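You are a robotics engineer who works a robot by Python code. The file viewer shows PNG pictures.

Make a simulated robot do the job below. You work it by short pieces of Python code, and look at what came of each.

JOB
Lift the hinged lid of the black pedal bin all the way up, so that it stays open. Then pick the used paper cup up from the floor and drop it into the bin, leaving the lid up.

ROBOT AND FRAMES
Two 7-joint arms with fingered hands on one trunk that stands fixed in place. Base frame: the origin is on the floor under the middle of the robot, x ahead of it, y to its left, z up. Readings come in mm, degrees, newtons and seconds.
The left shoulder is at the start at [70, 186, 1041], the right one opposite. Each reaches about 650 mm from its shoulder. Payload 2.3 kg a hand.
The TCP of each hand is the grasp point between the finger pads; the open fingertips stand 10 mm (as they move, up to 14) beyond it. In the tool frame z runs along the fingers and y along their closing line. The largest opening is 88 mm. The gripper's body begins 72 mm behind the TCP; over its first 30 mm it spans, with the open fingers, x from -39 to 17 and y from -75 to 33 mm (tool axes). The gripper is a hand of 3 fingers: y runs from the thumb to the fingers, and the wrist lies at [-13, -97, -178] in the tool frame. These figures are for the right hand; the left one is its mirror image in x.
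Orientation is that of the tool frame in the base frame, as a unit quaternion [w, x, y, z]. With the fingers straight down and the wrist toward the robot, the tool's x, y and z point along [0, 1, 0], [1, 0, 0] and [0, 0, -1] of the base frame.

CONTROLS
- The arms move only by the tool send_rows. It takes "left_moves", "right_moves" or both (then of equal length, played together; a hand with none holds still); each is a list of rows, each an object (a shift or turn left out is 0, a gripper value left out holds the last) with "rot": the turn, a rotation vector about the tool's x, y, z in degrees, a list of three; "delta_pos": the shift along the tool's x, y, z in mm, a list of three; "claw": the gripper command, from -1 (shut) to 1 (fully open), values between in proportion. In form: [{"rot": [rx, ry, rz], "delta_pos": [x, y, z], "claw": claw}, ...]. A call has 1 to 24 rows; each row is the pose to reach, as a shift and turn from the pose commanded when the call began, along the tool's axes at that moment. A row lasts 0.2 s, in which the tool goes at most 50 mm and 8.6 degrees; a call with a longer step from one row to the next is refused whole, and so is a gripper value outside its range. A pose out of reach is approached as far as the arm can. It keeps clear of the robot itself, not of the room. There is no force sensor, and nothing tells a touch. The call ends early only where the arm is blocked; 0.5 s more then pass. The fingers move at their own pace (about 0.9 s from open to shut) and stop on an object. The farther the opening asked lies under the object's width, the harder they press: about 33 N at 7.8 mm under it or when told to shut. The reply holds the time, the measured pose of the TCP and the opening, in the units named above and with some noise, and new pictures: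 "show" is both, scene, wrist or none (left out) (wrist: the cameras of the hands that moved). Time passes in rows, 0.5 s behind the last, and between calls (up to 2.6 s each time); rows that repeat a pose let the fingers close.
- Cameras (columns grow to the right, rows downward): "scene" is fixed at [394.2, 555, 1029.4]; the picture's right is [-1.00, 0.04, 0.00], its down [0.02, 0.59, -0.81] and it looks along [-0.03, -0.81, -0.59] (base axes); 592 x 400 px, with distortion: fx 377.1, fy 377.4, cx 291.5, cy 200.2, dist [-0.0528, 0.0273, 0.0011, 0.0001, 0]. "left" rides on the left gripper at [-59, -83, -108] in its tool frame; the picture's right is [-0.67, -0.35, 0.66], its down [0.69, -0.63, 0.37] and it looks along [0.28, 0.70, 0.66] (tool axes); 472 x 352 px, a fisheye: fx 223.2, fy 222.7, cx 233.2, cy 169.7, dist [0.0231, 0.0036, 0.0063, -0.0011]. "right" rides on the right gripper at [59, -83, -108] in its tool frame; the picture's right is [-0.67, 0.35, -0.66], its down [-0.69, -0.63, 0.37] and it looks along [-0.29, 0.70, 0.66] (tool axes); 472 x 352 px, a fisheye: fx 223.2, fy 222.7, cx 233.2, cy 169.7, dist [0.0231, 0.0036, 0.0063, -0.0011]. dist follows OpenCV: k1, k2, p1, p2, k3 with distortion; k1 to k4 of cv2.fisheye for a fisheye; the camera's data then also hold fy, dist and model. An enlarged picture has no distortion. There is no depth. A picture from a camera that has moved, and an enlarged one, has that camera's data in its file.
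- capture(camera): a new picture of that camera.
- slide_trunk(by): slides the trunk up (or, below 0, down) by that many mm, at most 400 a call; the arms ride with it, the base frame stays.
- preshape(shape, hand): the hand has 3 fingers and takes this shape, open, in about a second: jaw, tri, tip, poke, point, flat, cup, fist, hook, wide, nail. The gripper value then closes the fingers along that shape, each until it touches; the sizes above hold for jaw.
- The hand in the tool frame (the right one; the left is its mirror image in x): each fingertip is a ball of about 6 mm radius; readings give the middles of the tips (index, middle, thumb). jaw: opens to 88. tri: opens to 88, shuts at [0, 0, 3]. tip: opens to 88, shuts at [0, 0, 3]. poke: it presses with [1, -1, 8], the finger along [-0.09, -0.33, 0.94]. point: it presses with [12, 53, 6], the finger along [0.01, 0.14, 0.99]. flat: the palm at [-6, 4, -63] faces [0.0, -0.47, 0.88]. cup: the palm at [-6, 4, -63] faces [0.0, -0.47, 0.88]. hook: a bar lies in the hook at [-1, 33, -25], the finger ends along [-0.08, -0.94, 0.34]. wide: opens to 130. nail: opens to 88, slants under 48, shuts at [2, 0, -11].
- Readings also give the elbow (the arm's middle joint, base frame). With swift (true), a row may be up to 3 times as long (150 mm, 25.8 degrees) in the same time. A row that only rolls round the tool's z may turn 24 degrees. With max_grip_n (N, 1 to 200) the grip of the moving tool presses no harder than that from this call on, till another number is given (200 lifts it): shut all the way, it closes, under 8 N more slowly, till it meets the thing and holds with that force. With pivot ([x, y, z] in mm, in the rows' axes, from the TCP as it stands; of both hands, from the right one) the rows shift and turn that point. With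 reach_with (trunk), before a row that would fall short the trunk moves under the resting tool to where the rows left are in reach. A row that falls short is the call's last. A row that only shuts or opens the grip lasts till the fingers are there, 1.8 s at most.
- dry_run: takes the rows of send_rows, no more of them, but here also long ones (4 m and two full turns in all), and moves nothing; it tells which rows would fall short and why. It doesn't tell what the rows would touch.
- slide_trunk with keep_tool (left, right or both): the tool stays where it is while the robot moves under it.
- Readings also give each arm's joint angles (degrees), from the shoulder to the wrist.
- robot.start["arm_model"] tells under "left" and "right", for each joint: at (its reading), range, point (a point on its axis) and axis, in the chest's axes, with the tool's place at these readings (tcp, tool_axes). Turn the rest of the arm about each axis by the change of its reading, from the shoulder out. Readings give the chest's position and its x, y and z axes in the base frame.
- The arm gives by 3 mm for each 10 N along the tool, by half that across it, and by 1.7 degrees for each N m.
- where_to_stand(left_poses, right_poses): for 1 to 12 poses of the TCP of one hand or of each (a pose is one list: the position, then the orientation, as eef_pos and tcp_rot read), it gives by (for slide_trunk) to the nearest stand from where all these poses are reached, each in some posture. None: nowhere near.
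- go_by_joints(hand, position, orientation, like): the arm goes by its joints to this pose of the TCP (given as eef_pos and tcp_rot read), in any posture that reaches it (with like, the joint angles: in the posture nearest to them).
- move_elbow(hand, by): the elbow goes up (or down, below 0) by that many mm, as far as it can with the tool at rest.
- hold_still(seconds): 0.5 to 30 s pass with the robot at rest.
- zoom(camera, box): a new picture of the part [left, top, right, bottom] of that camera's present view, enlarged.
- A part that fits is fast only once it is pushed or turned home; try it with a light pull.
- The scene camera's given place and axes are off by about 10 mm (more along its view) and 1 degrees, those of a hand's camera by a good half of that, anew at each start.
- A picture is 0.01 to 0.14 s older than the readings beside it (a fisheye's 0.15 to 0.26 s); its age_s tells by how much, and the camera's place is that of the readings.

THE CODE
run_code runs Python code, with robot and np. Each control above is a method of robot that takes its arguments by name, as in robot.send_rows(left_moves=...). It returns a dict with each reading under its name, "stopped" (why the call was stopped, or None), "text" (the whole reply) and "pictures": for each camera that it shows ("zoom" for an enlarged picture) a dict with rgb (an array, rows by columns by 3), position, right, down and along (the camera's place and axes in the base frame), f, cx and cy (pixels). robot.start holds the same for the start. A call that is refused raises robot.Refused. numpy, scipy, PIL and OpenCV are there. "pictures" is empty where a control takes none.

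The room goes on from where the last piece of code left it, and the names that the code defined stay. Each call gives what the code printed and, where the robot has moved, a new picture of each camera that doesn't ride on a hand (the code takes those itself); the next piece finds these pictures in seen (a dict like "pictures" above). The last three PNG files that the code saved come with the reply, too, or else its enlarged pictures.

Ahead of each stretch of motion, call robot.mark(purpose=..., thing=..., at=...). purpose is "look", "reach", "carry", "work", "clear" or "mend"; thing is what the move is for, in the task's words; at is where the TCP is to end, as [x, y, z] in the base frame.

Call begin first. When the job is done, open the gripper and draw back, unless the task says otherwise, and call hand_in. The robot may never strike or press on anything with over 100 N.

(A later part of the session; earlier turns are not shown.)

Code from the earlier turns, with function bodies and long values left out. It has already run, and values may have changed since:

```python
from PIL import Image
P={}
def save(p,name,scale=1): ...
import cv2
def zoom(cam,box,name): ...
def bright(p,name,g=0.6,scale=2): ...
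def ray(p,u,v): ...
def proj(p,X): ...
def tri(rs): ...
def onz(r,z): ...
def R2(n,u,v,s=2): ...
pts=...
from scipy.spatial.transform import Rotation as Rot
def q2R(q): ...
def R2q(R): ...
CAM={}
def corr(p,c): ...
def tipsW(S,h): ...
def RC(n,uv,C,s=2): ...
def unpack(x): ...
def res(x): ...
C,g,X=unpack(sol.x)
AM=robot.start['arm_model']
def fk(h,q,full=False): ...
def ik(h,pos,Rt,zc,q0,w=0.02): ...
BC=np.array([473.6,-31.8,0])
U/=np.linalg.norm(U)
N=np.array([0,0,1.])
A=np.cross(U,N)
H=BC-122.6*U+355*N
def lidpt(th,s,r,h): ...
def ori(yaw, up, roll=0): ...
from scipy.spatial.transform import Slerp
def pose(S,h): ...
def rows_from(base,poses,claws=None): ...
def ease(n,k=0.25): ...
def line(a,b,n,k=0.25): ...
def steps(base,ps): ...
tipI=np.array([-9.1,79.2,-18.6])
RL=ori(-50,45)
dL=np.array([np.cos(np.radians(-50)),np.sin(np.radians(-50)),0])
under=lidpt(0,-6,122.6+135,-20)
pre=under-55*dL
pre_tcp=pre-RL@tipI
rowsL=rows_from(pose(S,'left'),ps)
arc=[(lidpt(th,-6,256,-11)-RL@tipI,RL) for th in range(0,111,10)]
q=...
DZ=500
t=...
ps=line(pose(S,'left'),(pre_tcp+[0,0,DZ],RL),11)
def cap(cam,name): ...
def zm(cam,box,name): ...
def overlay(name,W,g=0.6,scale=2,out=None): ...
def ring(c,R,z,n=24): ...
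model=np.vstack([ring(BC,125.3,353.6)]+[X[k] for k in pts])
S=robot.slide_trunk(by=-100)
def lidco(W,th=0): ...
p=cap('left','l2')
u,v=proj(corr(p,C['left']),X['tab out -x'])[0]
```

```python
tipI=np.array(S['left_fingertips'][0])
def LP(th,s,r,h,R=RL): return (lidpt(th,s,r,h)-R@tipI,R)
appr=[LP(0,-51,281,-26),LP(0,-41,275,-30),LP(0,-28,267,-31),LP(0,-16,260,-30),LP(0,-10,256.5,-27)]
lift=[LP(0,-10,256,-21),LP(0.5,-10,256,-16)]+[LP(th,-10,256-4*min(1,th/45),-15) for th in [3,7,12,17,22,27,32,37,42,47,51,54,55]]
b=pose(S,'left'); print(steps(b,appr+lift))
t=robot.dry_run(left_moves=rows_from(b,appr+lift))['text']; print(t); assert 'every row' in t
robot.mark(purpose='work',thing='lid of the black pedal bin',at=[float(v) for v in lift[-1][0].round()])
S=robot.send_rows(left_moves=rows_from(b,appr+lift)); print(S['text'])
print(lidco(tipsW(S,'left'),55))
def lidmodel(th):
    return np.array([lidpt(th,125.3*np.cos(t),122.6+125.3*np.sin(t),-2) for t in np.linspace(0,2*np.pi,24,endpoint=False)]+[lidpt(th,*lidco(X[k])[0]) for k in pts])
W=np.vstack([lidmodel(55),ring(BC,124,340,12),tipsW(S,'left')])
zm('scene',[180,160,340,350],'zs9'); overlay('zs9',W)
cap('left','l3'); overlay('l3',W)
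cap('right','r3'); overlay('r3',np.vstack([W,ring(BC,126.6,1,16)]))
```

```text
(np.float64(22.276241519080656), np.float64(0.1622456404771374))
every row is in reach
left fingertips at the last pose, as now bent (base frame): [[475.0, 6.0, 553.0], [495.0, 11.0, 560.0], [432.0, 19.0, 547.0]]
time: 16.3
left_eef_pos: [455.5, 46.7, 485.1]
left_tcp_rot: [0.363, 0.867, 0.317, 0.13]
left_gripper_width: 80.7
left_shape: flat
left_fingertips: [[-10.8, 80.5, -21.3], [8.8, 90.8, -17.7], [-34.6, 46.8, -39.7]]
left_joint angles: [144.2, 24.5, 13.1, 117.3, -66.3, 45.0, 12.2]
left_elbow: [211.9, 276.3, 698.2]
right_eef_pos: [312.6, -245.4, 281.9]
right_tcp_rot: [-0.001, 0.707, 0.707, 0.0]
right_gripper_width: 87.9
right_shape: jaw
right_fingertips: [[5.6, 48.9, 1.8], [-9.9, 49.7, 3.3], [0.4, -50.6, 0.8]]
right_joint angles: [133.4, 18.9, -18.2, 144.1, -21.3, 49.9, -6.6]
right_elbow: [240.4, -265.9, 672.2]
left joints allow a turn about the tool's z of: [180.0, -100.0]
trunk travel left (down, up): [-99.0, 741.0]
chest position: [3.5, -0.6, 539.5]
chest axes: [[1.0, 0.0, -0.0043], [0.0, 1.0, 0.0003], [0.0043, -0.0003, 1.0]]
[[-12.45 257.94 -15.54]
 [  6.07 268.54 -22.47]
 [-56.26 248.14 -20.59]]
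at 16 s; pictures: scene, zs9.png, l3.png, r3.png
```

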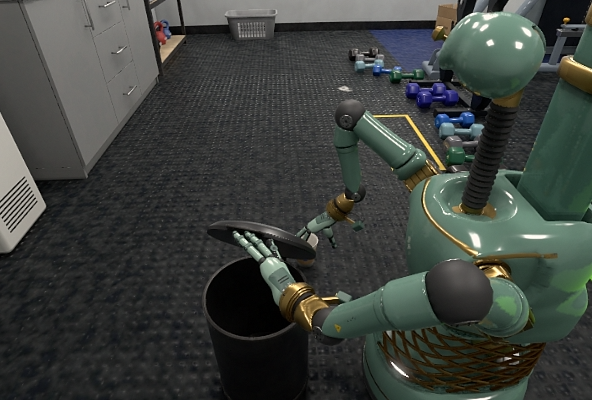

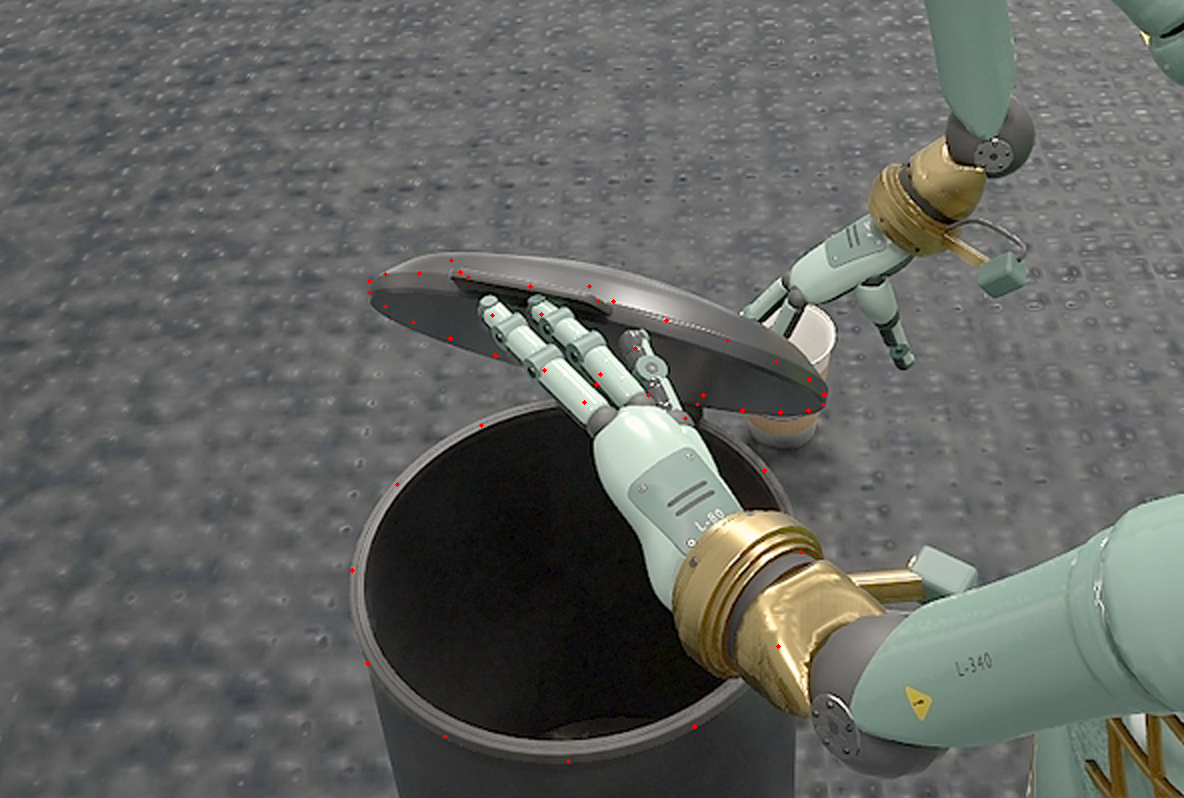

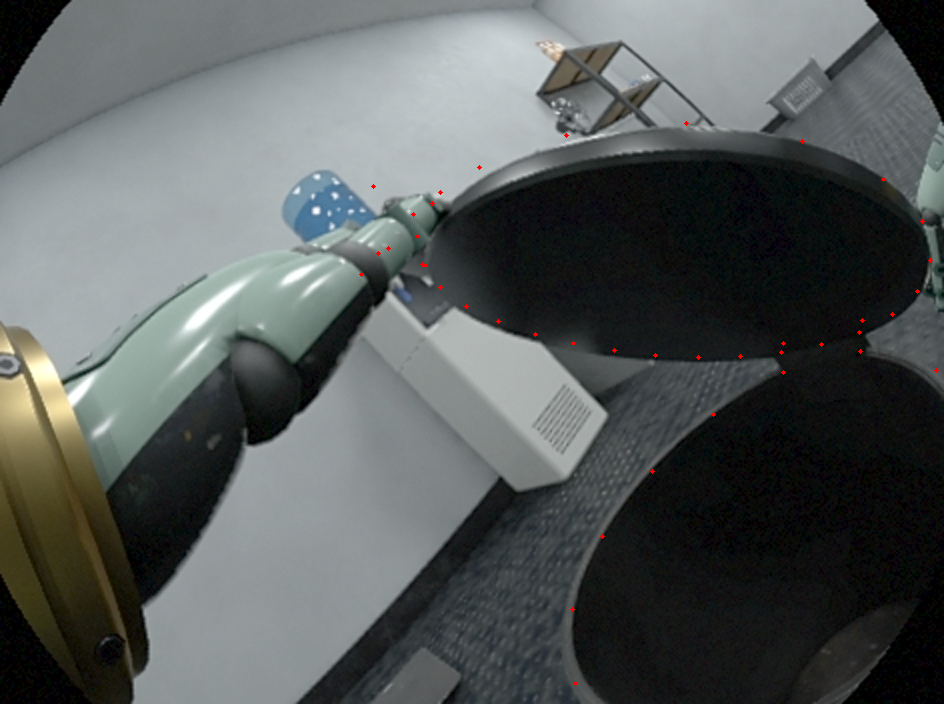

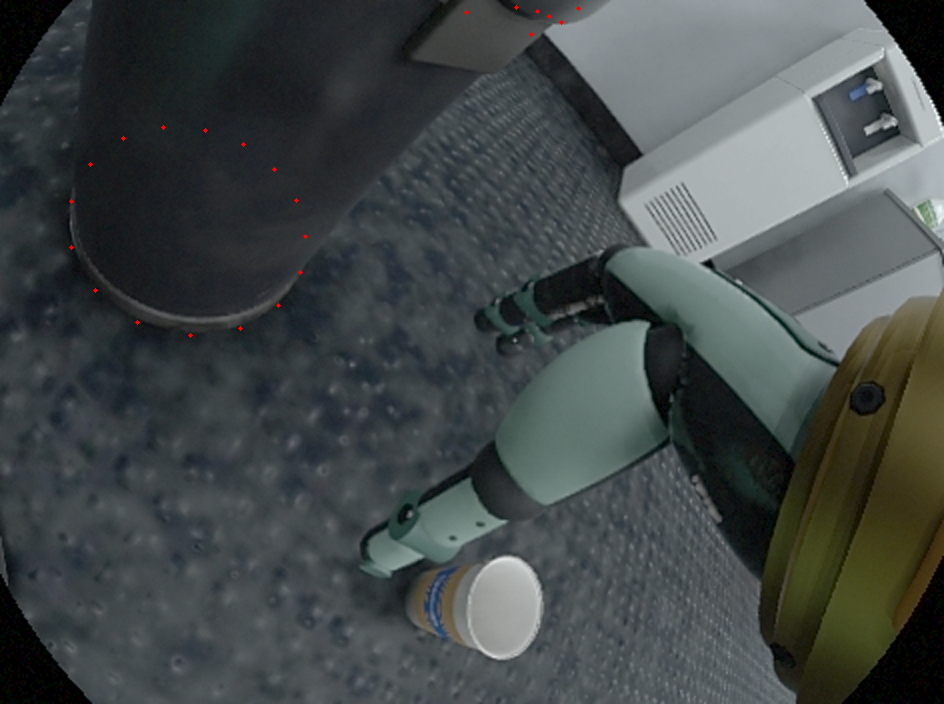

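```python
tipI=np.array(S['left_fingertips'][0])
lift=[LP(th,-12,r,-14) for th,r in [(57,256),(61,255),(66,254),(71,253),(76,253),(80,253),(84,253),(87,253),(89,253)]]
b=pose(S,'left'); print(steps(b,lift))
t=robot.dry_run(left_moves=rows_from(b,lift))['text']; print(t); assert 'every row' in t
robot.mark(purpose='work',thing='lid of the black pedal bin',at=[float(v) for v in lift[-1][0].round()])
S=robot.send_rows(left_moves=rows_from(b,lift)); print(S['text'])
print(lidco(tipsW(S,'left'),89))
W=np.vstack([lidmodel(89),ring(BC,124,340,12),tipsW(S,'left')])
zm('scene',[180,130,340,350],'zs10'); overlay('zs10',W)
cap('left','l4'); overlay('l4',W)
cap('right','r4'); overlay('r4',np.vstack([W,ring(BC,126.6,1,16)]))
```

```text
(np.float64(22.203380975571847), np.float64(0.4364638144035185))
every row is in reach
left fingertips at the last pose, as now bent (base frame): [[429.0, -129.0, 608.0], [449.0, -123.0, 613.0], [387.0, -116.0, 596.0]]
time: 18.6
left_eef_pos: [409.0, -90.1, 536.5]
left_tcp_rot: [0.359, 0.869, 0.315, 0.131]
left_gripper_width: 80.7
left_shape: flat
left_fingertips: [[-9.9, 81.5, -21.8], [8.8, 90.8, -17.7], [-34.6, 46.8, -39.7]]
left_joint angles: [157.3, -1.7, 31.8, 121.1, -26.5, 42.8, 6.4]
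left_elbow: [175.5, 168.1, 742.5]
right_eef_pos: [312.5, -245.7, 281.8]
right_tcp_rot: [-0.001, 0.707, 0.707, 0.0]
right_gripper_width: 87.9
right_shape: jaw
right_fingertips: [[5.6, 48.9, 1.8], [-9.9, 49.7, 3.3], [0.4, -50.6, 0.8]]
right_joint angles: [133.4, 18.8, -18.1, 144.1, -21.2, 49.8, -6.6]
right_elbow: [238.9, -266.7, 669.8]
left joints allow a turn about the tool's z of: [120.0, -130.0]
trunk travel left (down, up): [-99.0, 741.0]
chest position: [1.8, -0.6, 540.3]
chest axes: [[1.0, 0.0, -0.0038], [0.0, 1.0, 0.0017], [0.0038, -0.0017, 1.0]]
[[-11.22 254.71 -11.59]
 [  6.57 258.6  -22.6 ]
 [-55.84 242.82  -9.96]]
at 19 s; pictures: scene, zs10.png, l4.png, r4.png
```

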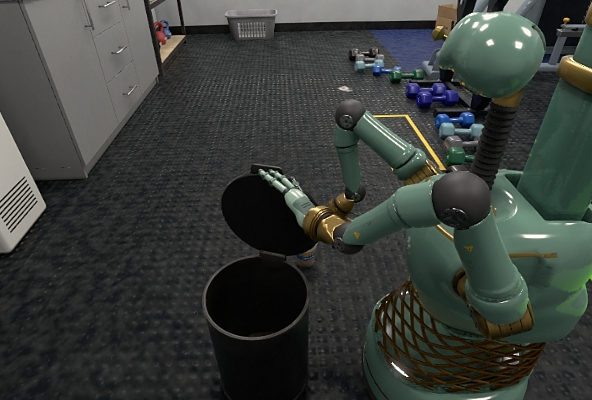

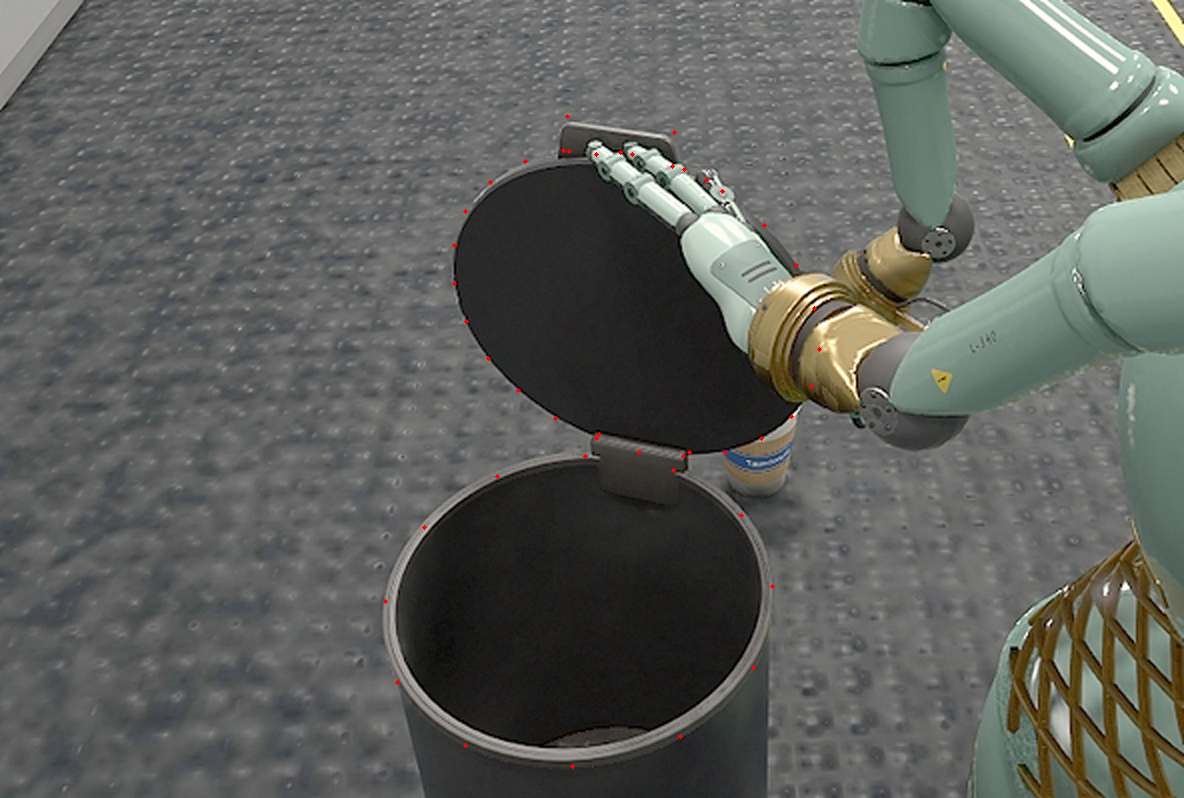

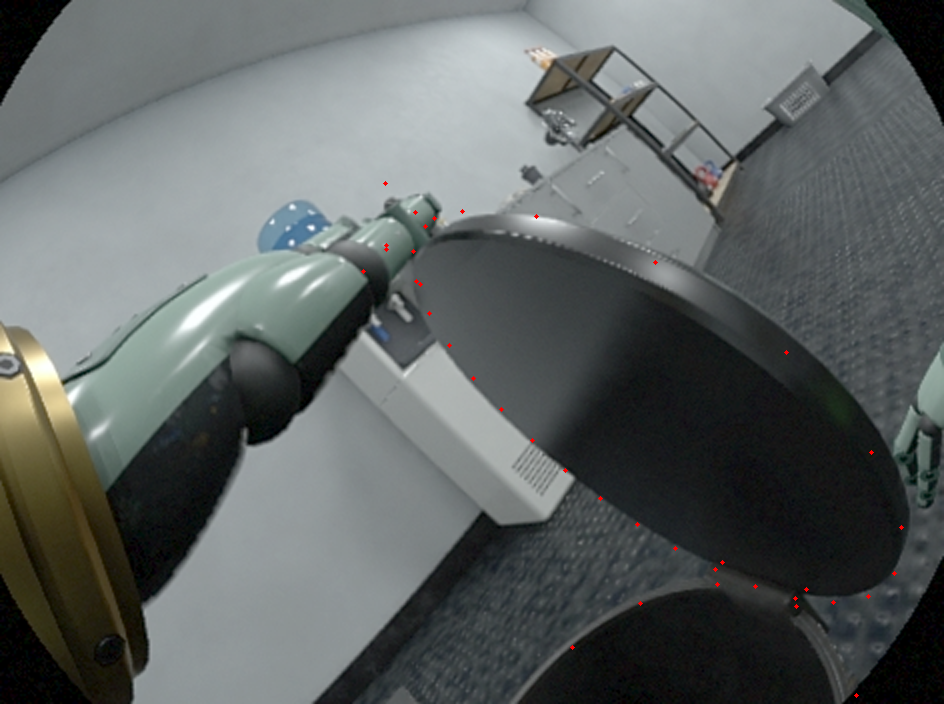

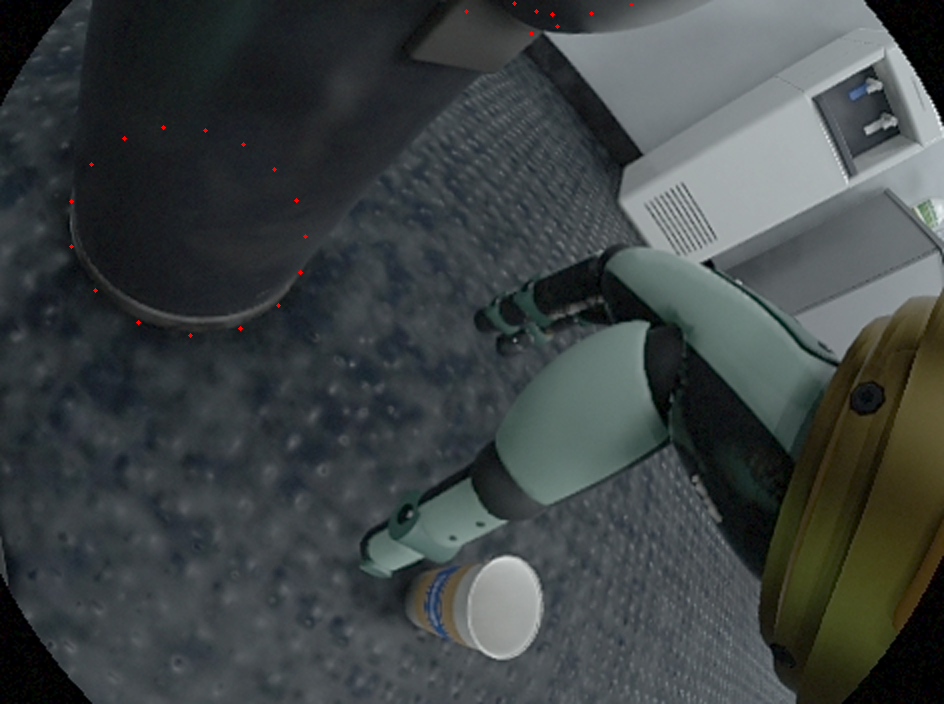

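```python
tipI=np.array(S['left_fingertips'][0])
lift=[LP(th,-12,252,-13) for th in [91,93,94.5,95.5]]
b=pose(S,'left'); print(steps(b,lift))
robot.mark(purpose='work',thing='lid of the black pedal bin',at=[float(v) for v in lift[-1][0].round()])
S=robot.send_rows(left_moves=rows_from(b,lift)); print(S['text'])
print(lidco(tipsW(S,'left'),95.5))
W=np.vstack([lidmodel(95.5),ring(BC,124,340,12),tipsW(S,'left')])
zm('scene',[180,130,340,350],'zs11'); overlay('zs11',W)
cap('left','l5'); overlay('l5',W)
zm('scene',[240,145,305,195],'zs12'); overlay('zs12',W)
```

```text
(np.float64(8.807709260996049), np.float64(0.1622456404771374))
time: 19.8
left_eef_pos: [400.2, -115.0, 533.0]
left_tcp_rot: [0.359, 0.869, 0.315, 0.131]
left_gripper_width: 0.0
left_shape: flat
left_fingertips: [[-9.7, 81.5, -19.9], [8.8, 90.8, -17.7], [-34.6, 46.8, -39.7]]
left_joint angles: [157.4, -6.8, 35.6, 119.8, -19.2, 43.7, 4.1]
left_elbow: [174.5, 147.5, 741.4]
right_eef_pos: [312.4, -245.7, 281.6]
right_tcp_rot: [-0.001, 0.707, 0.707, 0.0]
right_gripper_width: 87.9
right_shape: jaw
right_fingertips: [[5.6, 48.9, 1.8], [-9.9, 49.7, 3.3], [0.4, -50.6, 0.8]]
right_joint angles: [132.7, 18.9, -17.9, 143.8, -21.0, 50.3, -6.7]
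right_elbow: [240.6, -265.8, 673.3]
left joints allow a turn about the tool's z of: [110.0, -60.0]
trunk travel left (down, up): [-99.0, 741.0]
chest position: [2.9, -0.6, 541.4]
chest axes: [[1.0, 0.0, -0.0038], [0.0, 1.0, 0.0019], [0.0038, -0.0019, 1.0]]
[[-10.23 249.52 -13.07]
 [  6.31 253.43 -25.1 ]
 [-56.09 239.18 -10.76]]
at 20 s; pictures: scene, zs11.png, l5.png, zs12.png
```

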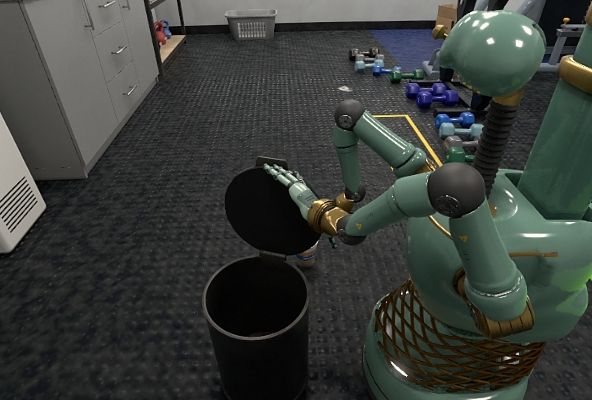

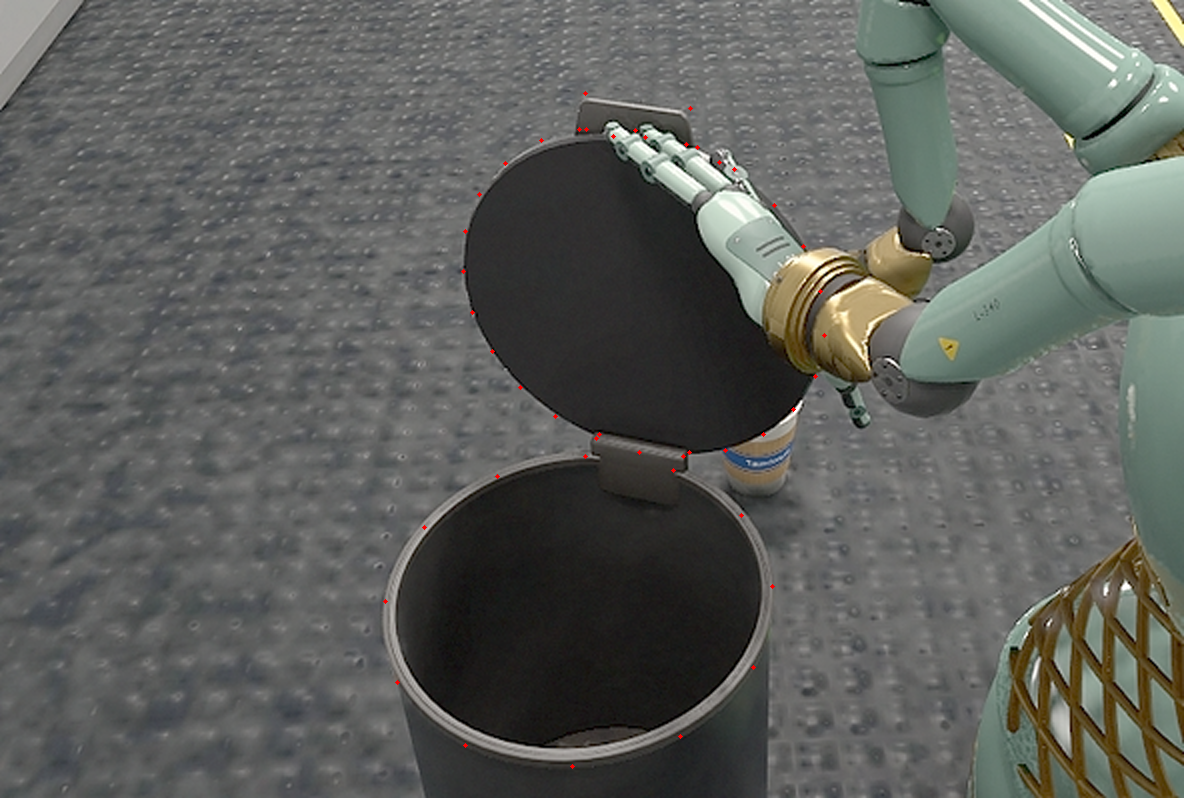

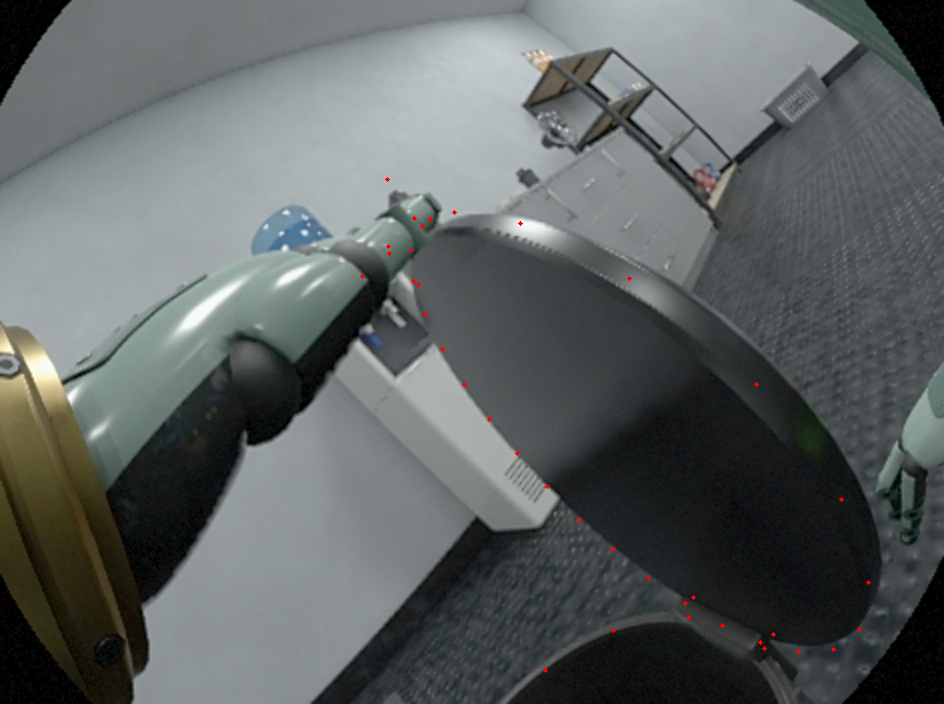

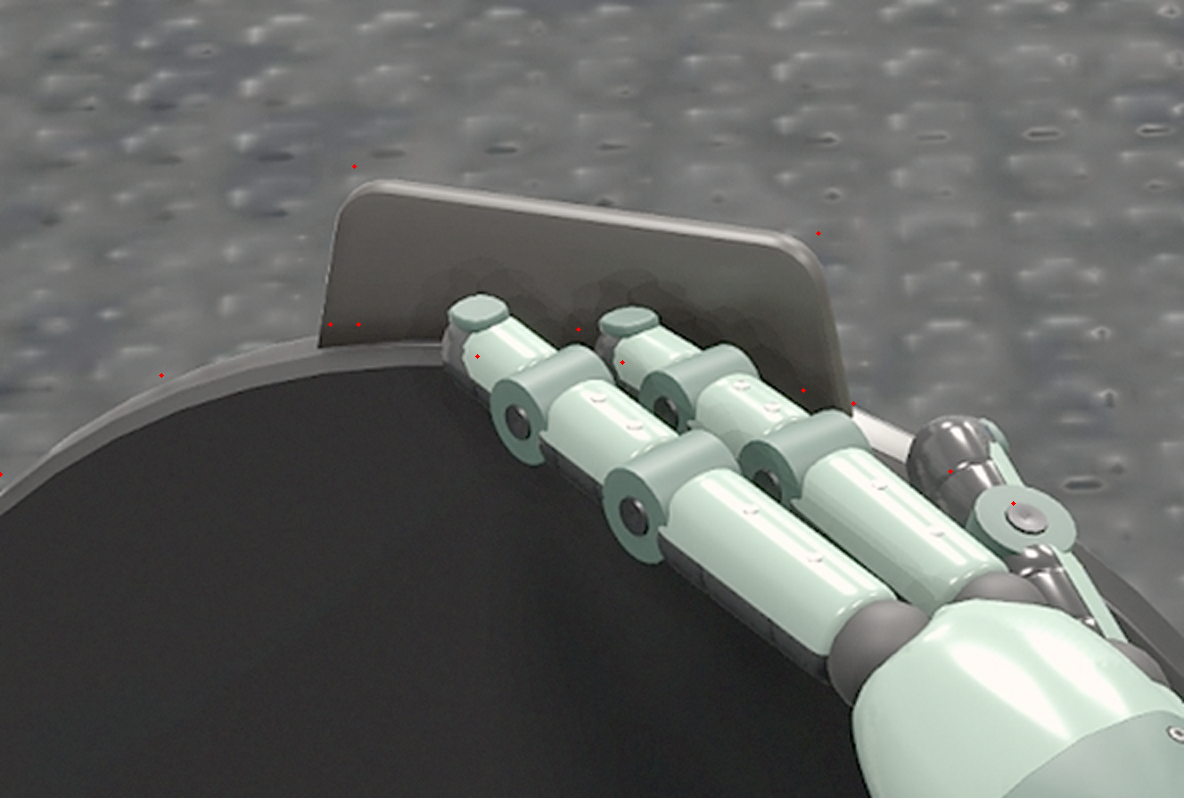

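```python
def shift(a,b,box):
    x0,y0,x1,y1=box
    ga=cv2.cvtColor(P[a]['rgb'],cv2.COLOR_RGB2GRAY).astype(np.float32); gb=cv2.cvtColor(P[b]['rgb'],cv2.COLOR_RGB2GRAY).astype(np.float32)
    T=ga[y0:y1,x0:x1]; r=cv2.matchTemplate(gb,T,cv2.TM_CCOEFF_NORMED); _,m,_,(x,y)=cv2.minMaxLoc(r)
    def sub(l,c,rr): return 0.5*(l-rr)/(l-2*c+rr)
    return round(x-x0+sub(*r[y,x-1:x+2]),2),round(y-y0+sub(*r[y-1:y+2,x]),2),round(m,3)
zm('scene',[240,145,305,195],'zs13'); print('tab',shift('zs12','zs13',(150,80,230,130)))
zm('scene',[180,130,340,350],'zs14'); print('hinge',shift('zs10','zs14',(290,222,350,258)),'rim',shift('zs10','zs14',(190,300,390,390)))
zm('scene',[195,240,320,345],'rimref'); overlay('rimref',None)
```

```text
tab (np.float32(0.01), np.float32(0.0), 0.999)
hinge (np.float32(-0.01), np.float32(-0.04), 0.987) rim (np.float32(-0.01), np.float32(-0.01), 0.994)
at 20 s; pictures: rimref.png
```

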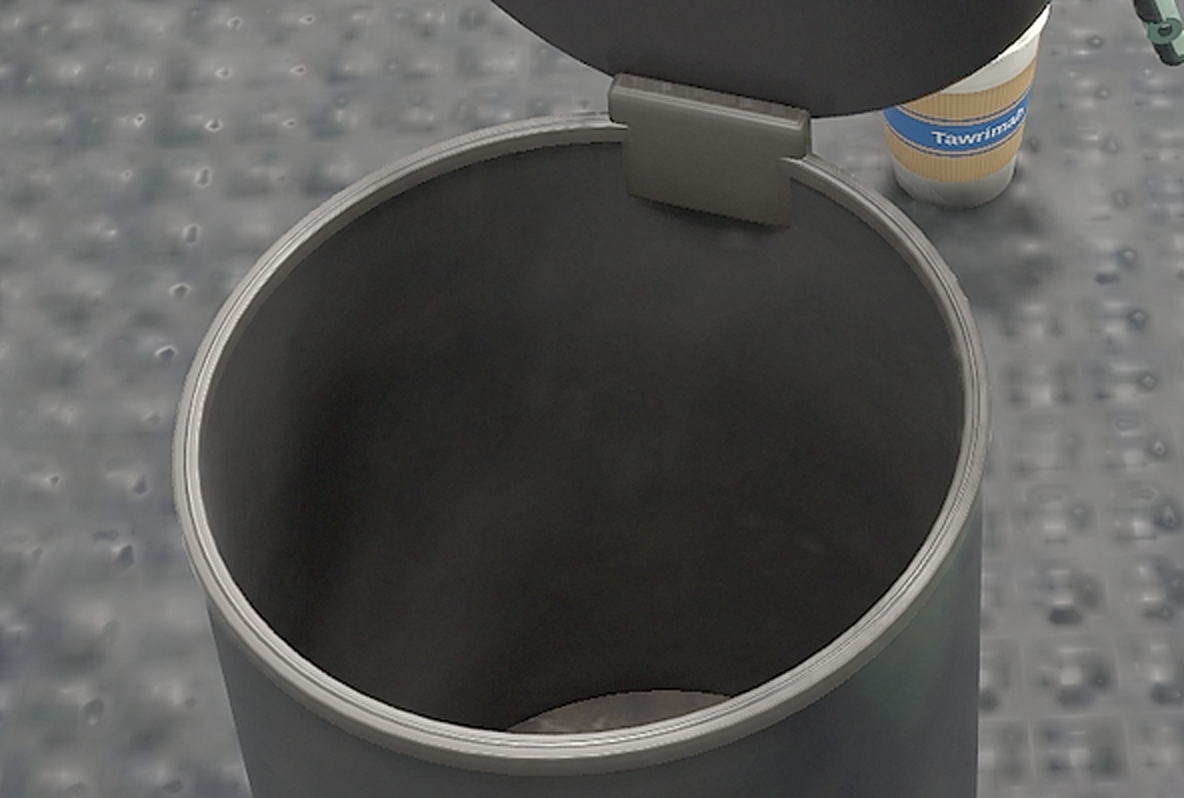

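```python
zm('scene',[240,125,320,190],'tab0')
p0=corr(P['tab0'],C['scene'])
tabpt=lambda th: lidpt(th,31,263,-3)
uv0=proj(p0,tabpt(95.5))[0]; print(uv0)
tb=(int(uv0[0]-22),int(uv0[1]-18),int(uv0[0]+30),int(uv0[1]+14))
def lidangle(name):
    zm('scene',[240,125,320,190],name); dx,dy,m=shift('tab0',name,tb)
    ths=np.arange(80,130,0.1); uv=proj(p0,np.array([tabpt(t) for t in ths])); e=np.linalg.norm(uv-(uv0+[dx,dy]),axis=1)
    return round(ths[e.argmin()],1),round(e.min(),1),m
def binshift(name):
    zm('scene',[195,240,320,345],name); return shift('rimref',name,(295,45,410,120)),shift('rimref',name,(80,250,480,395))
th=95.5
robot.mark(purpose='work',thing='lid of the black pedal bin',at=[float(v) for v in LP(103,-12,254,-13)[0].round()])
for k in range(3):
    lift=[LP(th+d,-12,255,-13) for d in [2,4]]; th+=4
    S=robot.send_rows(left_moves=rows_from(pose(S,'left'),lift))
    la=lidangle('tab1'); bs=binshift('rim1')
    print(th,S['stopped'],la,bs,lidco(tipsW(S,'left'),th)[0],S['left_fingertips'])
    if abs(la[0]-th)>1.2 or max(abs(bs[1][0]),abs(bs[1][1]))>0.5: break
overlay('tab1',np.vstack([lidmodel(th),tipsW(S,'left')]))
cap('left','l6'); overlay('l6',lidmodel(la[0]))
```

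```text
[161.21 200.28]
99.5 None (np.float64(95.8), np.float64(3.8), 0.955) ((np.float32(1.3), np.float32(-3.89), 0.847), (np.float32(10.75), np.float32(-3.28), 0.966)) [ -7.29 252.81 -20.61] [[-4.2, 81.2, -20.6], [8.8, 90.8, -17.7], [-34.6, 46.8, -39.7]]
at 21 s; pictures: scene, tab1.png, l6.png
```

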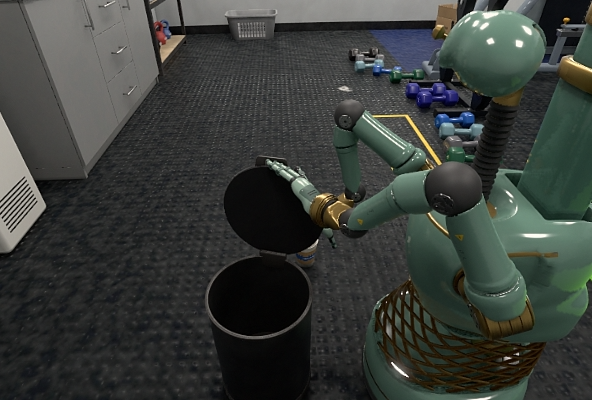

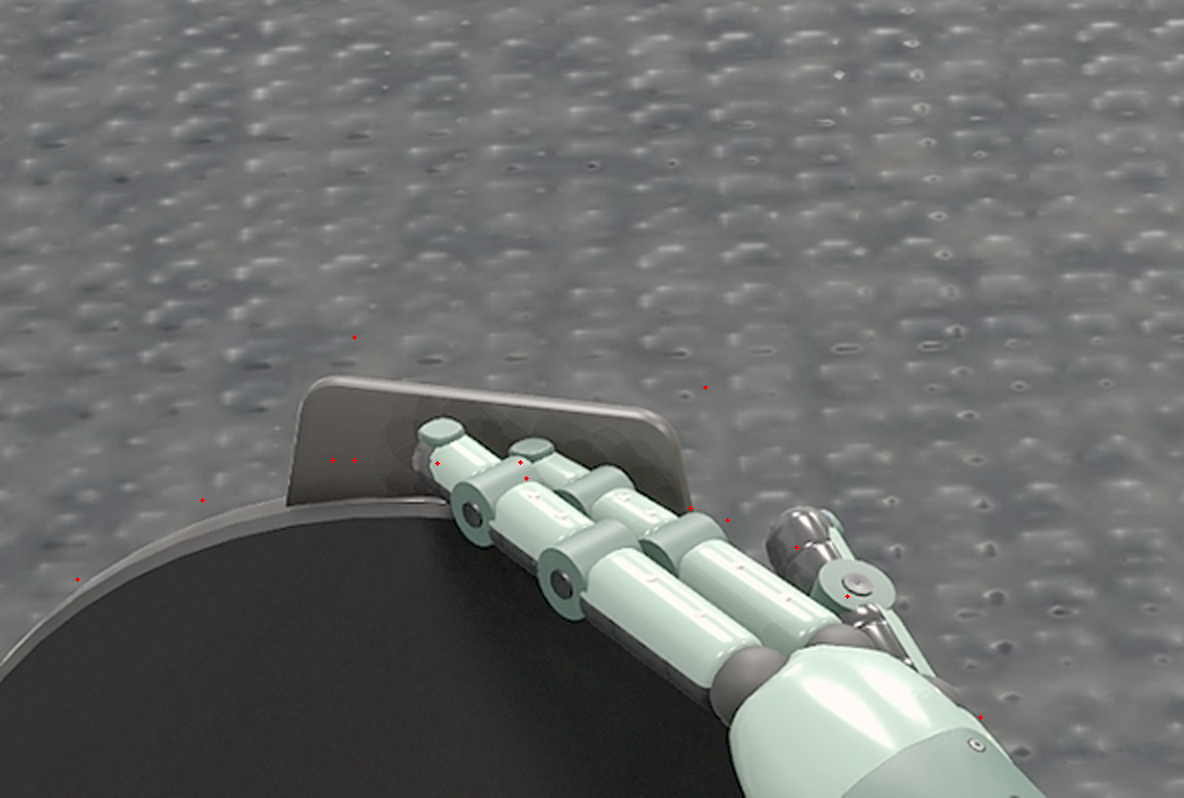

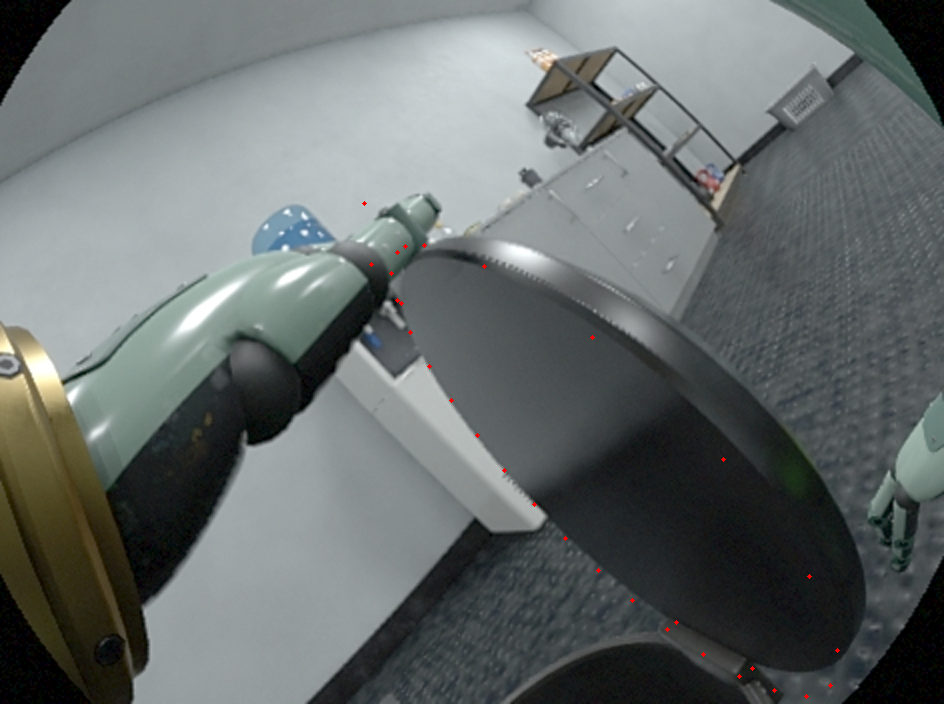

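```python
back=[LP(t,-12,255,-13) for t in [98.5,97,95.5,93,90,87]]
robot.mark(purpose='clear',thing='lid of the black pedal bin',at=[float(v) for v in back[-1][0].round()])
S=robot.send_rows(left_moves=rows_from(pose(S,'left'),back)); print(S['text'])
print(lidangle('tab2'),binshift('rim2'))
W=np.vstack([lidmodel(95),ring(BC,124,340,12),tipsW(S,'left')])
zm('scene',[180,130,340,350],'zs15'); overlay('zs15',W)
cap('left','l7'); overlay('l7',W)
cap('right','r7'); overlay('r7',np.vstack([W,ring(BC,126.6,1,16),ring([326.2,-463.3],45.6,111,12)]))
```

```text
time: 22.6
left_eef_pos: [408.6, -82.9, 536.4]
left_tcp_rot: [0.357, 0.87, 0.314, 0.134]
left_gripper_width: 80.6
left_shape: flat
left_fingertips: [[-9.9, 80.6, -21.7], [8.8, 90.8, -17.7], [-34.6, 46.8, -39.7]]
left_joint angles: [154.8, 3.4, 34.0, 122.1, -25.4, 40.9, -0.7]
left_elbow: [185.8, 187.0, 740.8]
right_eef_pos: [312.6, -245.5, 281.7]
right_tcp_rot: [-0.001, 0.706, 0.708, 0.0]
right_gripper_width: 87.9
right_shape: jaw
right_fingertips: [[5.6, 48.9, 1.8], [-9.9, 49.7, 3.3], [0.4, -50.6, 0.8]]
right_joint angles: [132.7, 18.9, -17.9, 143.8, -21.1, 50.3, -6.7]
right_elbow: [240.6, -265.8, 673.3]
left joints allow a turn about the tool's z of: [30.0, -360.0]
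trunk travel left (down, up): [-99.0, 741.0]
chest position: [1.3, -0.2, 542.4]
chest axes: [[1.0, 0.0, -0.0039], [0.0, 1.0, 0.0015], [0.0039, -0.0015, 1.0]]
(np.float64(95.4), np.float64(1.9), 0.97) ((np.float32(1.0), np.float32(-1.66), 0.859), (np.float32(8.21), np.float32(0.08), 0.976))
at 23 s; pictures: scene, zs15.png, l7.png, r7.png
```

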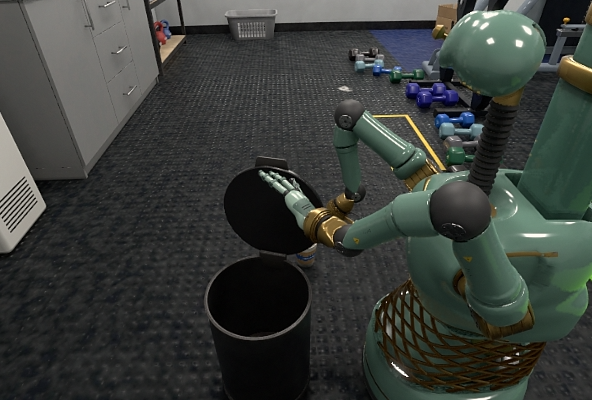

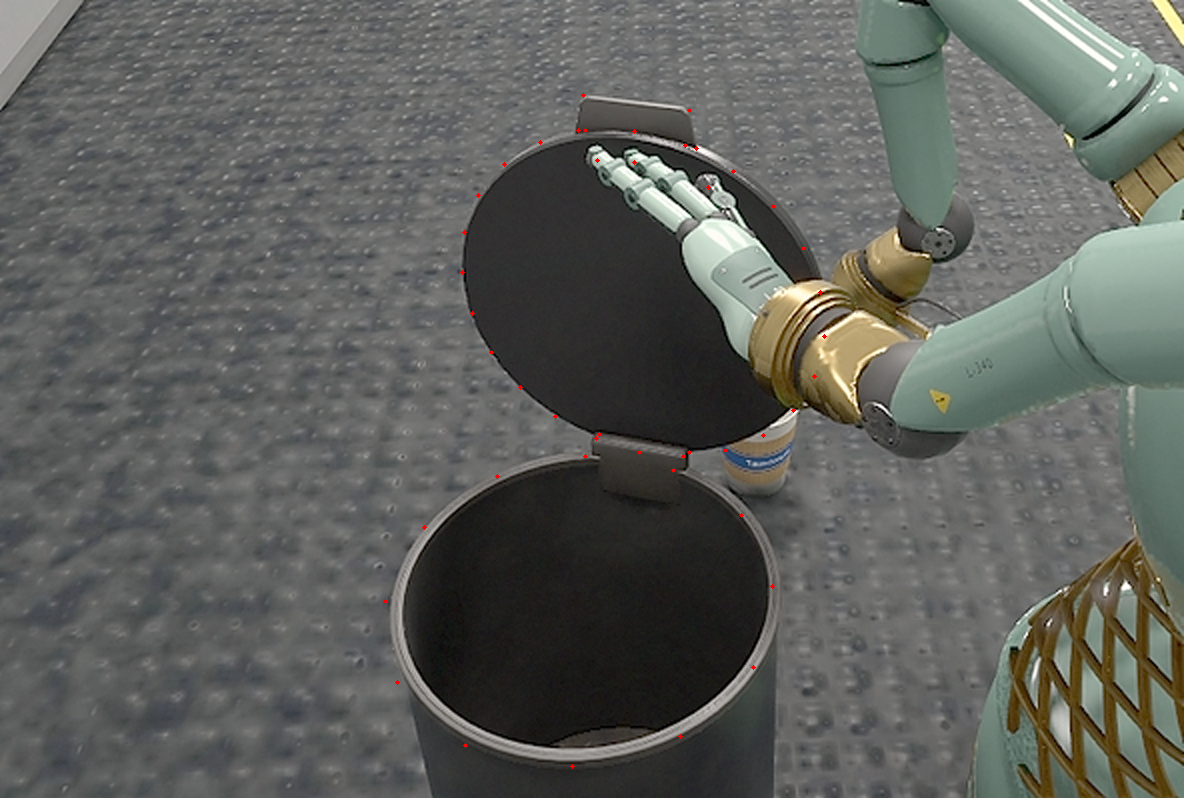

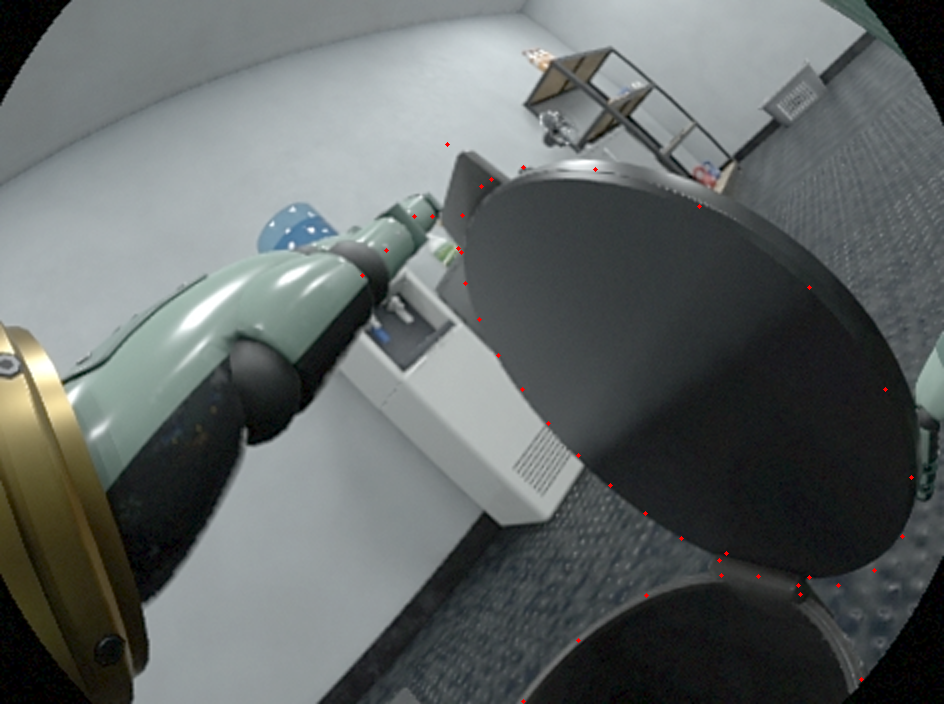

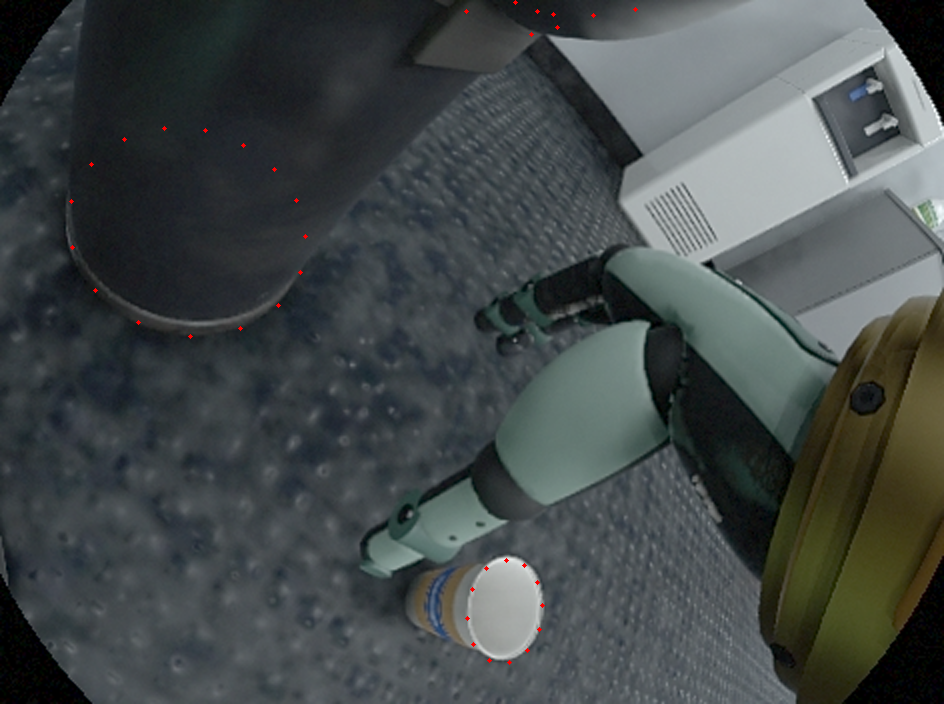

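```python
CUP=np.array([326.2,-463.3,0]); RR_=ori(-20,0)
above=(CUP+[0,0,165]-4*RR_[:,1],RR_)
park=(np.array([330,250,440.]),ori(-10,20))
def bez(pts_,Ra,Rb,n,k=0.25):
    pts_=np.array(pts_,float); from math import comb
    m=len(pts_)-1; ts=np.linspace(0,1,400); c=sum(comb(m,i)*np.outer((1-ts)**(m-i)*ts**i,pts_[i]) for i in range(m+1))
    L=np.r_[0,np.cumsum(np.linalg.norm(np.diff(c,axis=0),axis=1))]; sl=Slerp([0,1],Rot.from_matrix([Ra,Rb]))
    return [(np.array([np.interp(t*L[-1],L,c[:,j]) for j in range(3)]),sl(min(t,1)).as_matrix()) for t in ease(n,k)]
bl,br=pose(S,'left'),pose(S,'right')
pl=bez([bl[0],[420,90,530],park[0]],bl[1],park[1],13)
pr=bez([br[0],[322,-440,270],above[0]],br[1],above[1],13)
print(steps(bl,pl),steps(br,pr))
t=robot.dry_run(left_moves=rows_from(bl,pl),right_moves=rows_from(br,pr))['text']; print(t)
t2=robot.dry_run(right_moves=rows_from(br,[above,(above[0]-[0,0,70],RR_)]))['text']; print(t2)
assert 'every row' in t and 'every row' in t2
robot.mark(purpose='reach',thing='used paper cup',at=[float(v) for v in above[0].round()])
S=robot.preshape(shape='wide',hand='right'); print(S['right_fingertips'],S['right_gripper_width'])
S=robot.send_rows(left_moves=rows_from(pose(S,'left'),pl),right_moves=rows_from(pose(S,'right'),pr)); print(S['text'])
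W=np.vstack([ring(CUP,45.6,111.2,16),tipsW(S,'right')])
cap('right','r8'); overlay('r8',W)
zm('scene',[270,190,350,280],'zs16'); overlay('zs16',W)
```

```text
(np.float64(37.14564748470168), np.float64(4.808806514670434)) (np.float64(27.099351929977324), np.float64(2.0638680925316253))
left hand would fall short: row 8, 9, 10, 11, 12, 13 (row 8: joint 1, 4 at its end (1 is at the shoulder); short by 26.0 mm and 3.0 degrees; the last pose is in reach with the trunk moved by 150.0 mm; with reach_with the robot looks for a place from which the rows are in reach)
left fingertips at the last pose, as now bent (base frame): [[396.0, 229.0, 487.0], [411.0, 245.0, 488.0], [355.0, 211.0, 492.0]]
right fingertips at the last pose, as now bent (base frame): [[370.0, -474.0, 164.0], [366.0, -487.0, 163.0], [275.0, -445.0, 164.0]]
every row is in reach
right fingertips at the last pose, as now bent (base frame): [[370.0, -474.0, 94.0], [366.0, -488.0, 93.0], [276.0, -445.0, 94.0]]
Traceback (most recent call last):
  File "code19", line 16, in <module>
    assert 'every row' in t and 'every row' in t2
           ^^^^^^^^^^^^^^^^^^^^^^^^^^^^^^^^^^^^^^
AssertionError
at 23 s; pictures: scene
```

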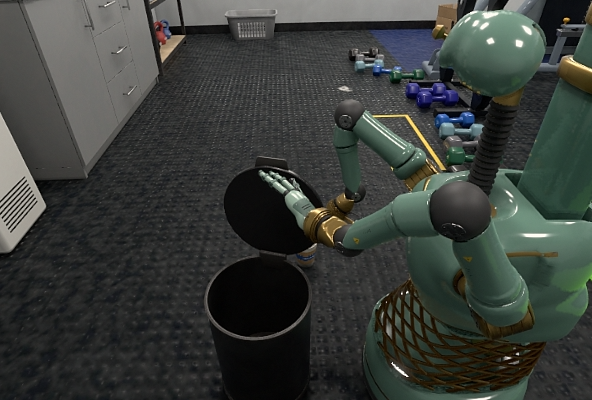

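```python
park=(np.array([385,270,340.]),ori(-25,30))
pl=bez([bl[0],[450,170,510],park[0]],bl[1],park[1],14)
pr=bez([br[0],[322,-440,270],above[0]],br[1],above[1],14)
print(steps(bl,pl),steps(br,pr)); print(np.array([p for p,R in pl]).round())
t=robot.dry_run(left_moves=rows_from(bl,pl),right_moves=rows_from(br,pr))['text']; print(t)
assert 'every row' in t
robot.mark(purpose='reach',thing='used paper cup',at=[float(v) for v in above[0].round()])
S=robot.preshape(shape='wide',hand='right'); print(S['right_fingertips'],S['right_gripper_width'])
S=robot.send_rows(left_moves=rows_from(pose(S,'left'),pl),right_moves=rows_from(pose(S,'right'),pr)); print(S['text'])
W=np.vstack([ring(CUP,45.6,111.2,16),tipsW(S,'right')])
cap('right','r8'); overlay('r8',W)
zm('scene',[270,190,350,280],'zs16'); overlay('zs16',W)
```

```text
(np.float64(40.2193378643023), np.float64(2.7565923406121047)) (np.float64(25.043634527082514), np.float64(1.907254401518316))
[[410. -77. 536.]
 [412. -60. 534.]
 [416. -32. 529.]
 [420.   7. 521.]
 [423.  46. 511.]
 [425.  83. 497.]
 [424. 120. 480.]
 [421. 155. 460.]
 [416. 187. 437.]
 [409. 216. 410.]
 [400. 242. 381.]
 [392. 258. 359.]
 [387. 267. 345.]
 [385. 270. 340.]]
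every row is in reach
left fingertips at the last pose, as now bent (base frame): [[435.0, 236.0, 398.0], [453.0, 249.0, 401.0], [391.0, 230.0, 397.0]]
right fingertips at the last pose, as now bent (base frame): [[370.0, -474.0, 164.0], [366.0, -487.0, 163.0], [275.0, -445.0, 164.0]]
[[4.9, 69.8, -10.1], [-9.1, 69.6, -9.5], [-1.1, -69.9, -12.1]] 123.8
time: 26.9
left_eef_pos: [386.3, 270.9, 338.7]
left_tcp_rot: [0.221, 0.816, 0.517, 0.138]
left_gripper_width: 80.6
left_shape: flat
left_fingertips: [[-10.2, 80.9, -20.9], [8.8, 90.8, -17.7], [-34.6, 46.8, -39.7]]
left_joint angles: [151.8, 56.3, -28.1, 121.5, -81.1, 42.4, -2.9]
left_elbow: [142.2, 381.4, 634.8]
right_eef_pos: [323.1, -460.5, 164.8]
right_tcp_rot: [0.0, 0.819, 0.574, -0.001]
right_gripper_width: 129.9
right_shape: wide
right_fingertips: [[4.7, 70.0, -12.1], [-9.1, 70.6, -10.7], [0.2, -70.8, -13.5]]
right_joint angles: [103.1, 61.6, -6.6, 83.7, -52.0, 24.9, 11.3]
right_elbow: [179.4, -388.1, 540.8]
left joints allow a turn about the tool's z of: [270.0, -360.0]
right joints allow a turn about the tool's z of: [60.0, 0.0]
trunk travel left (down, up): [-99.0, 741.0]
chest position: [2.0, 0.1, 540.2]
chest axes: [[1.0, 0.0, -0.0032], [0.0, 1.0, 0.0006], [0.0032, -0.0006, 1.0]]
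at 27 s; pictures: scene, r8.png, zs16.png
```

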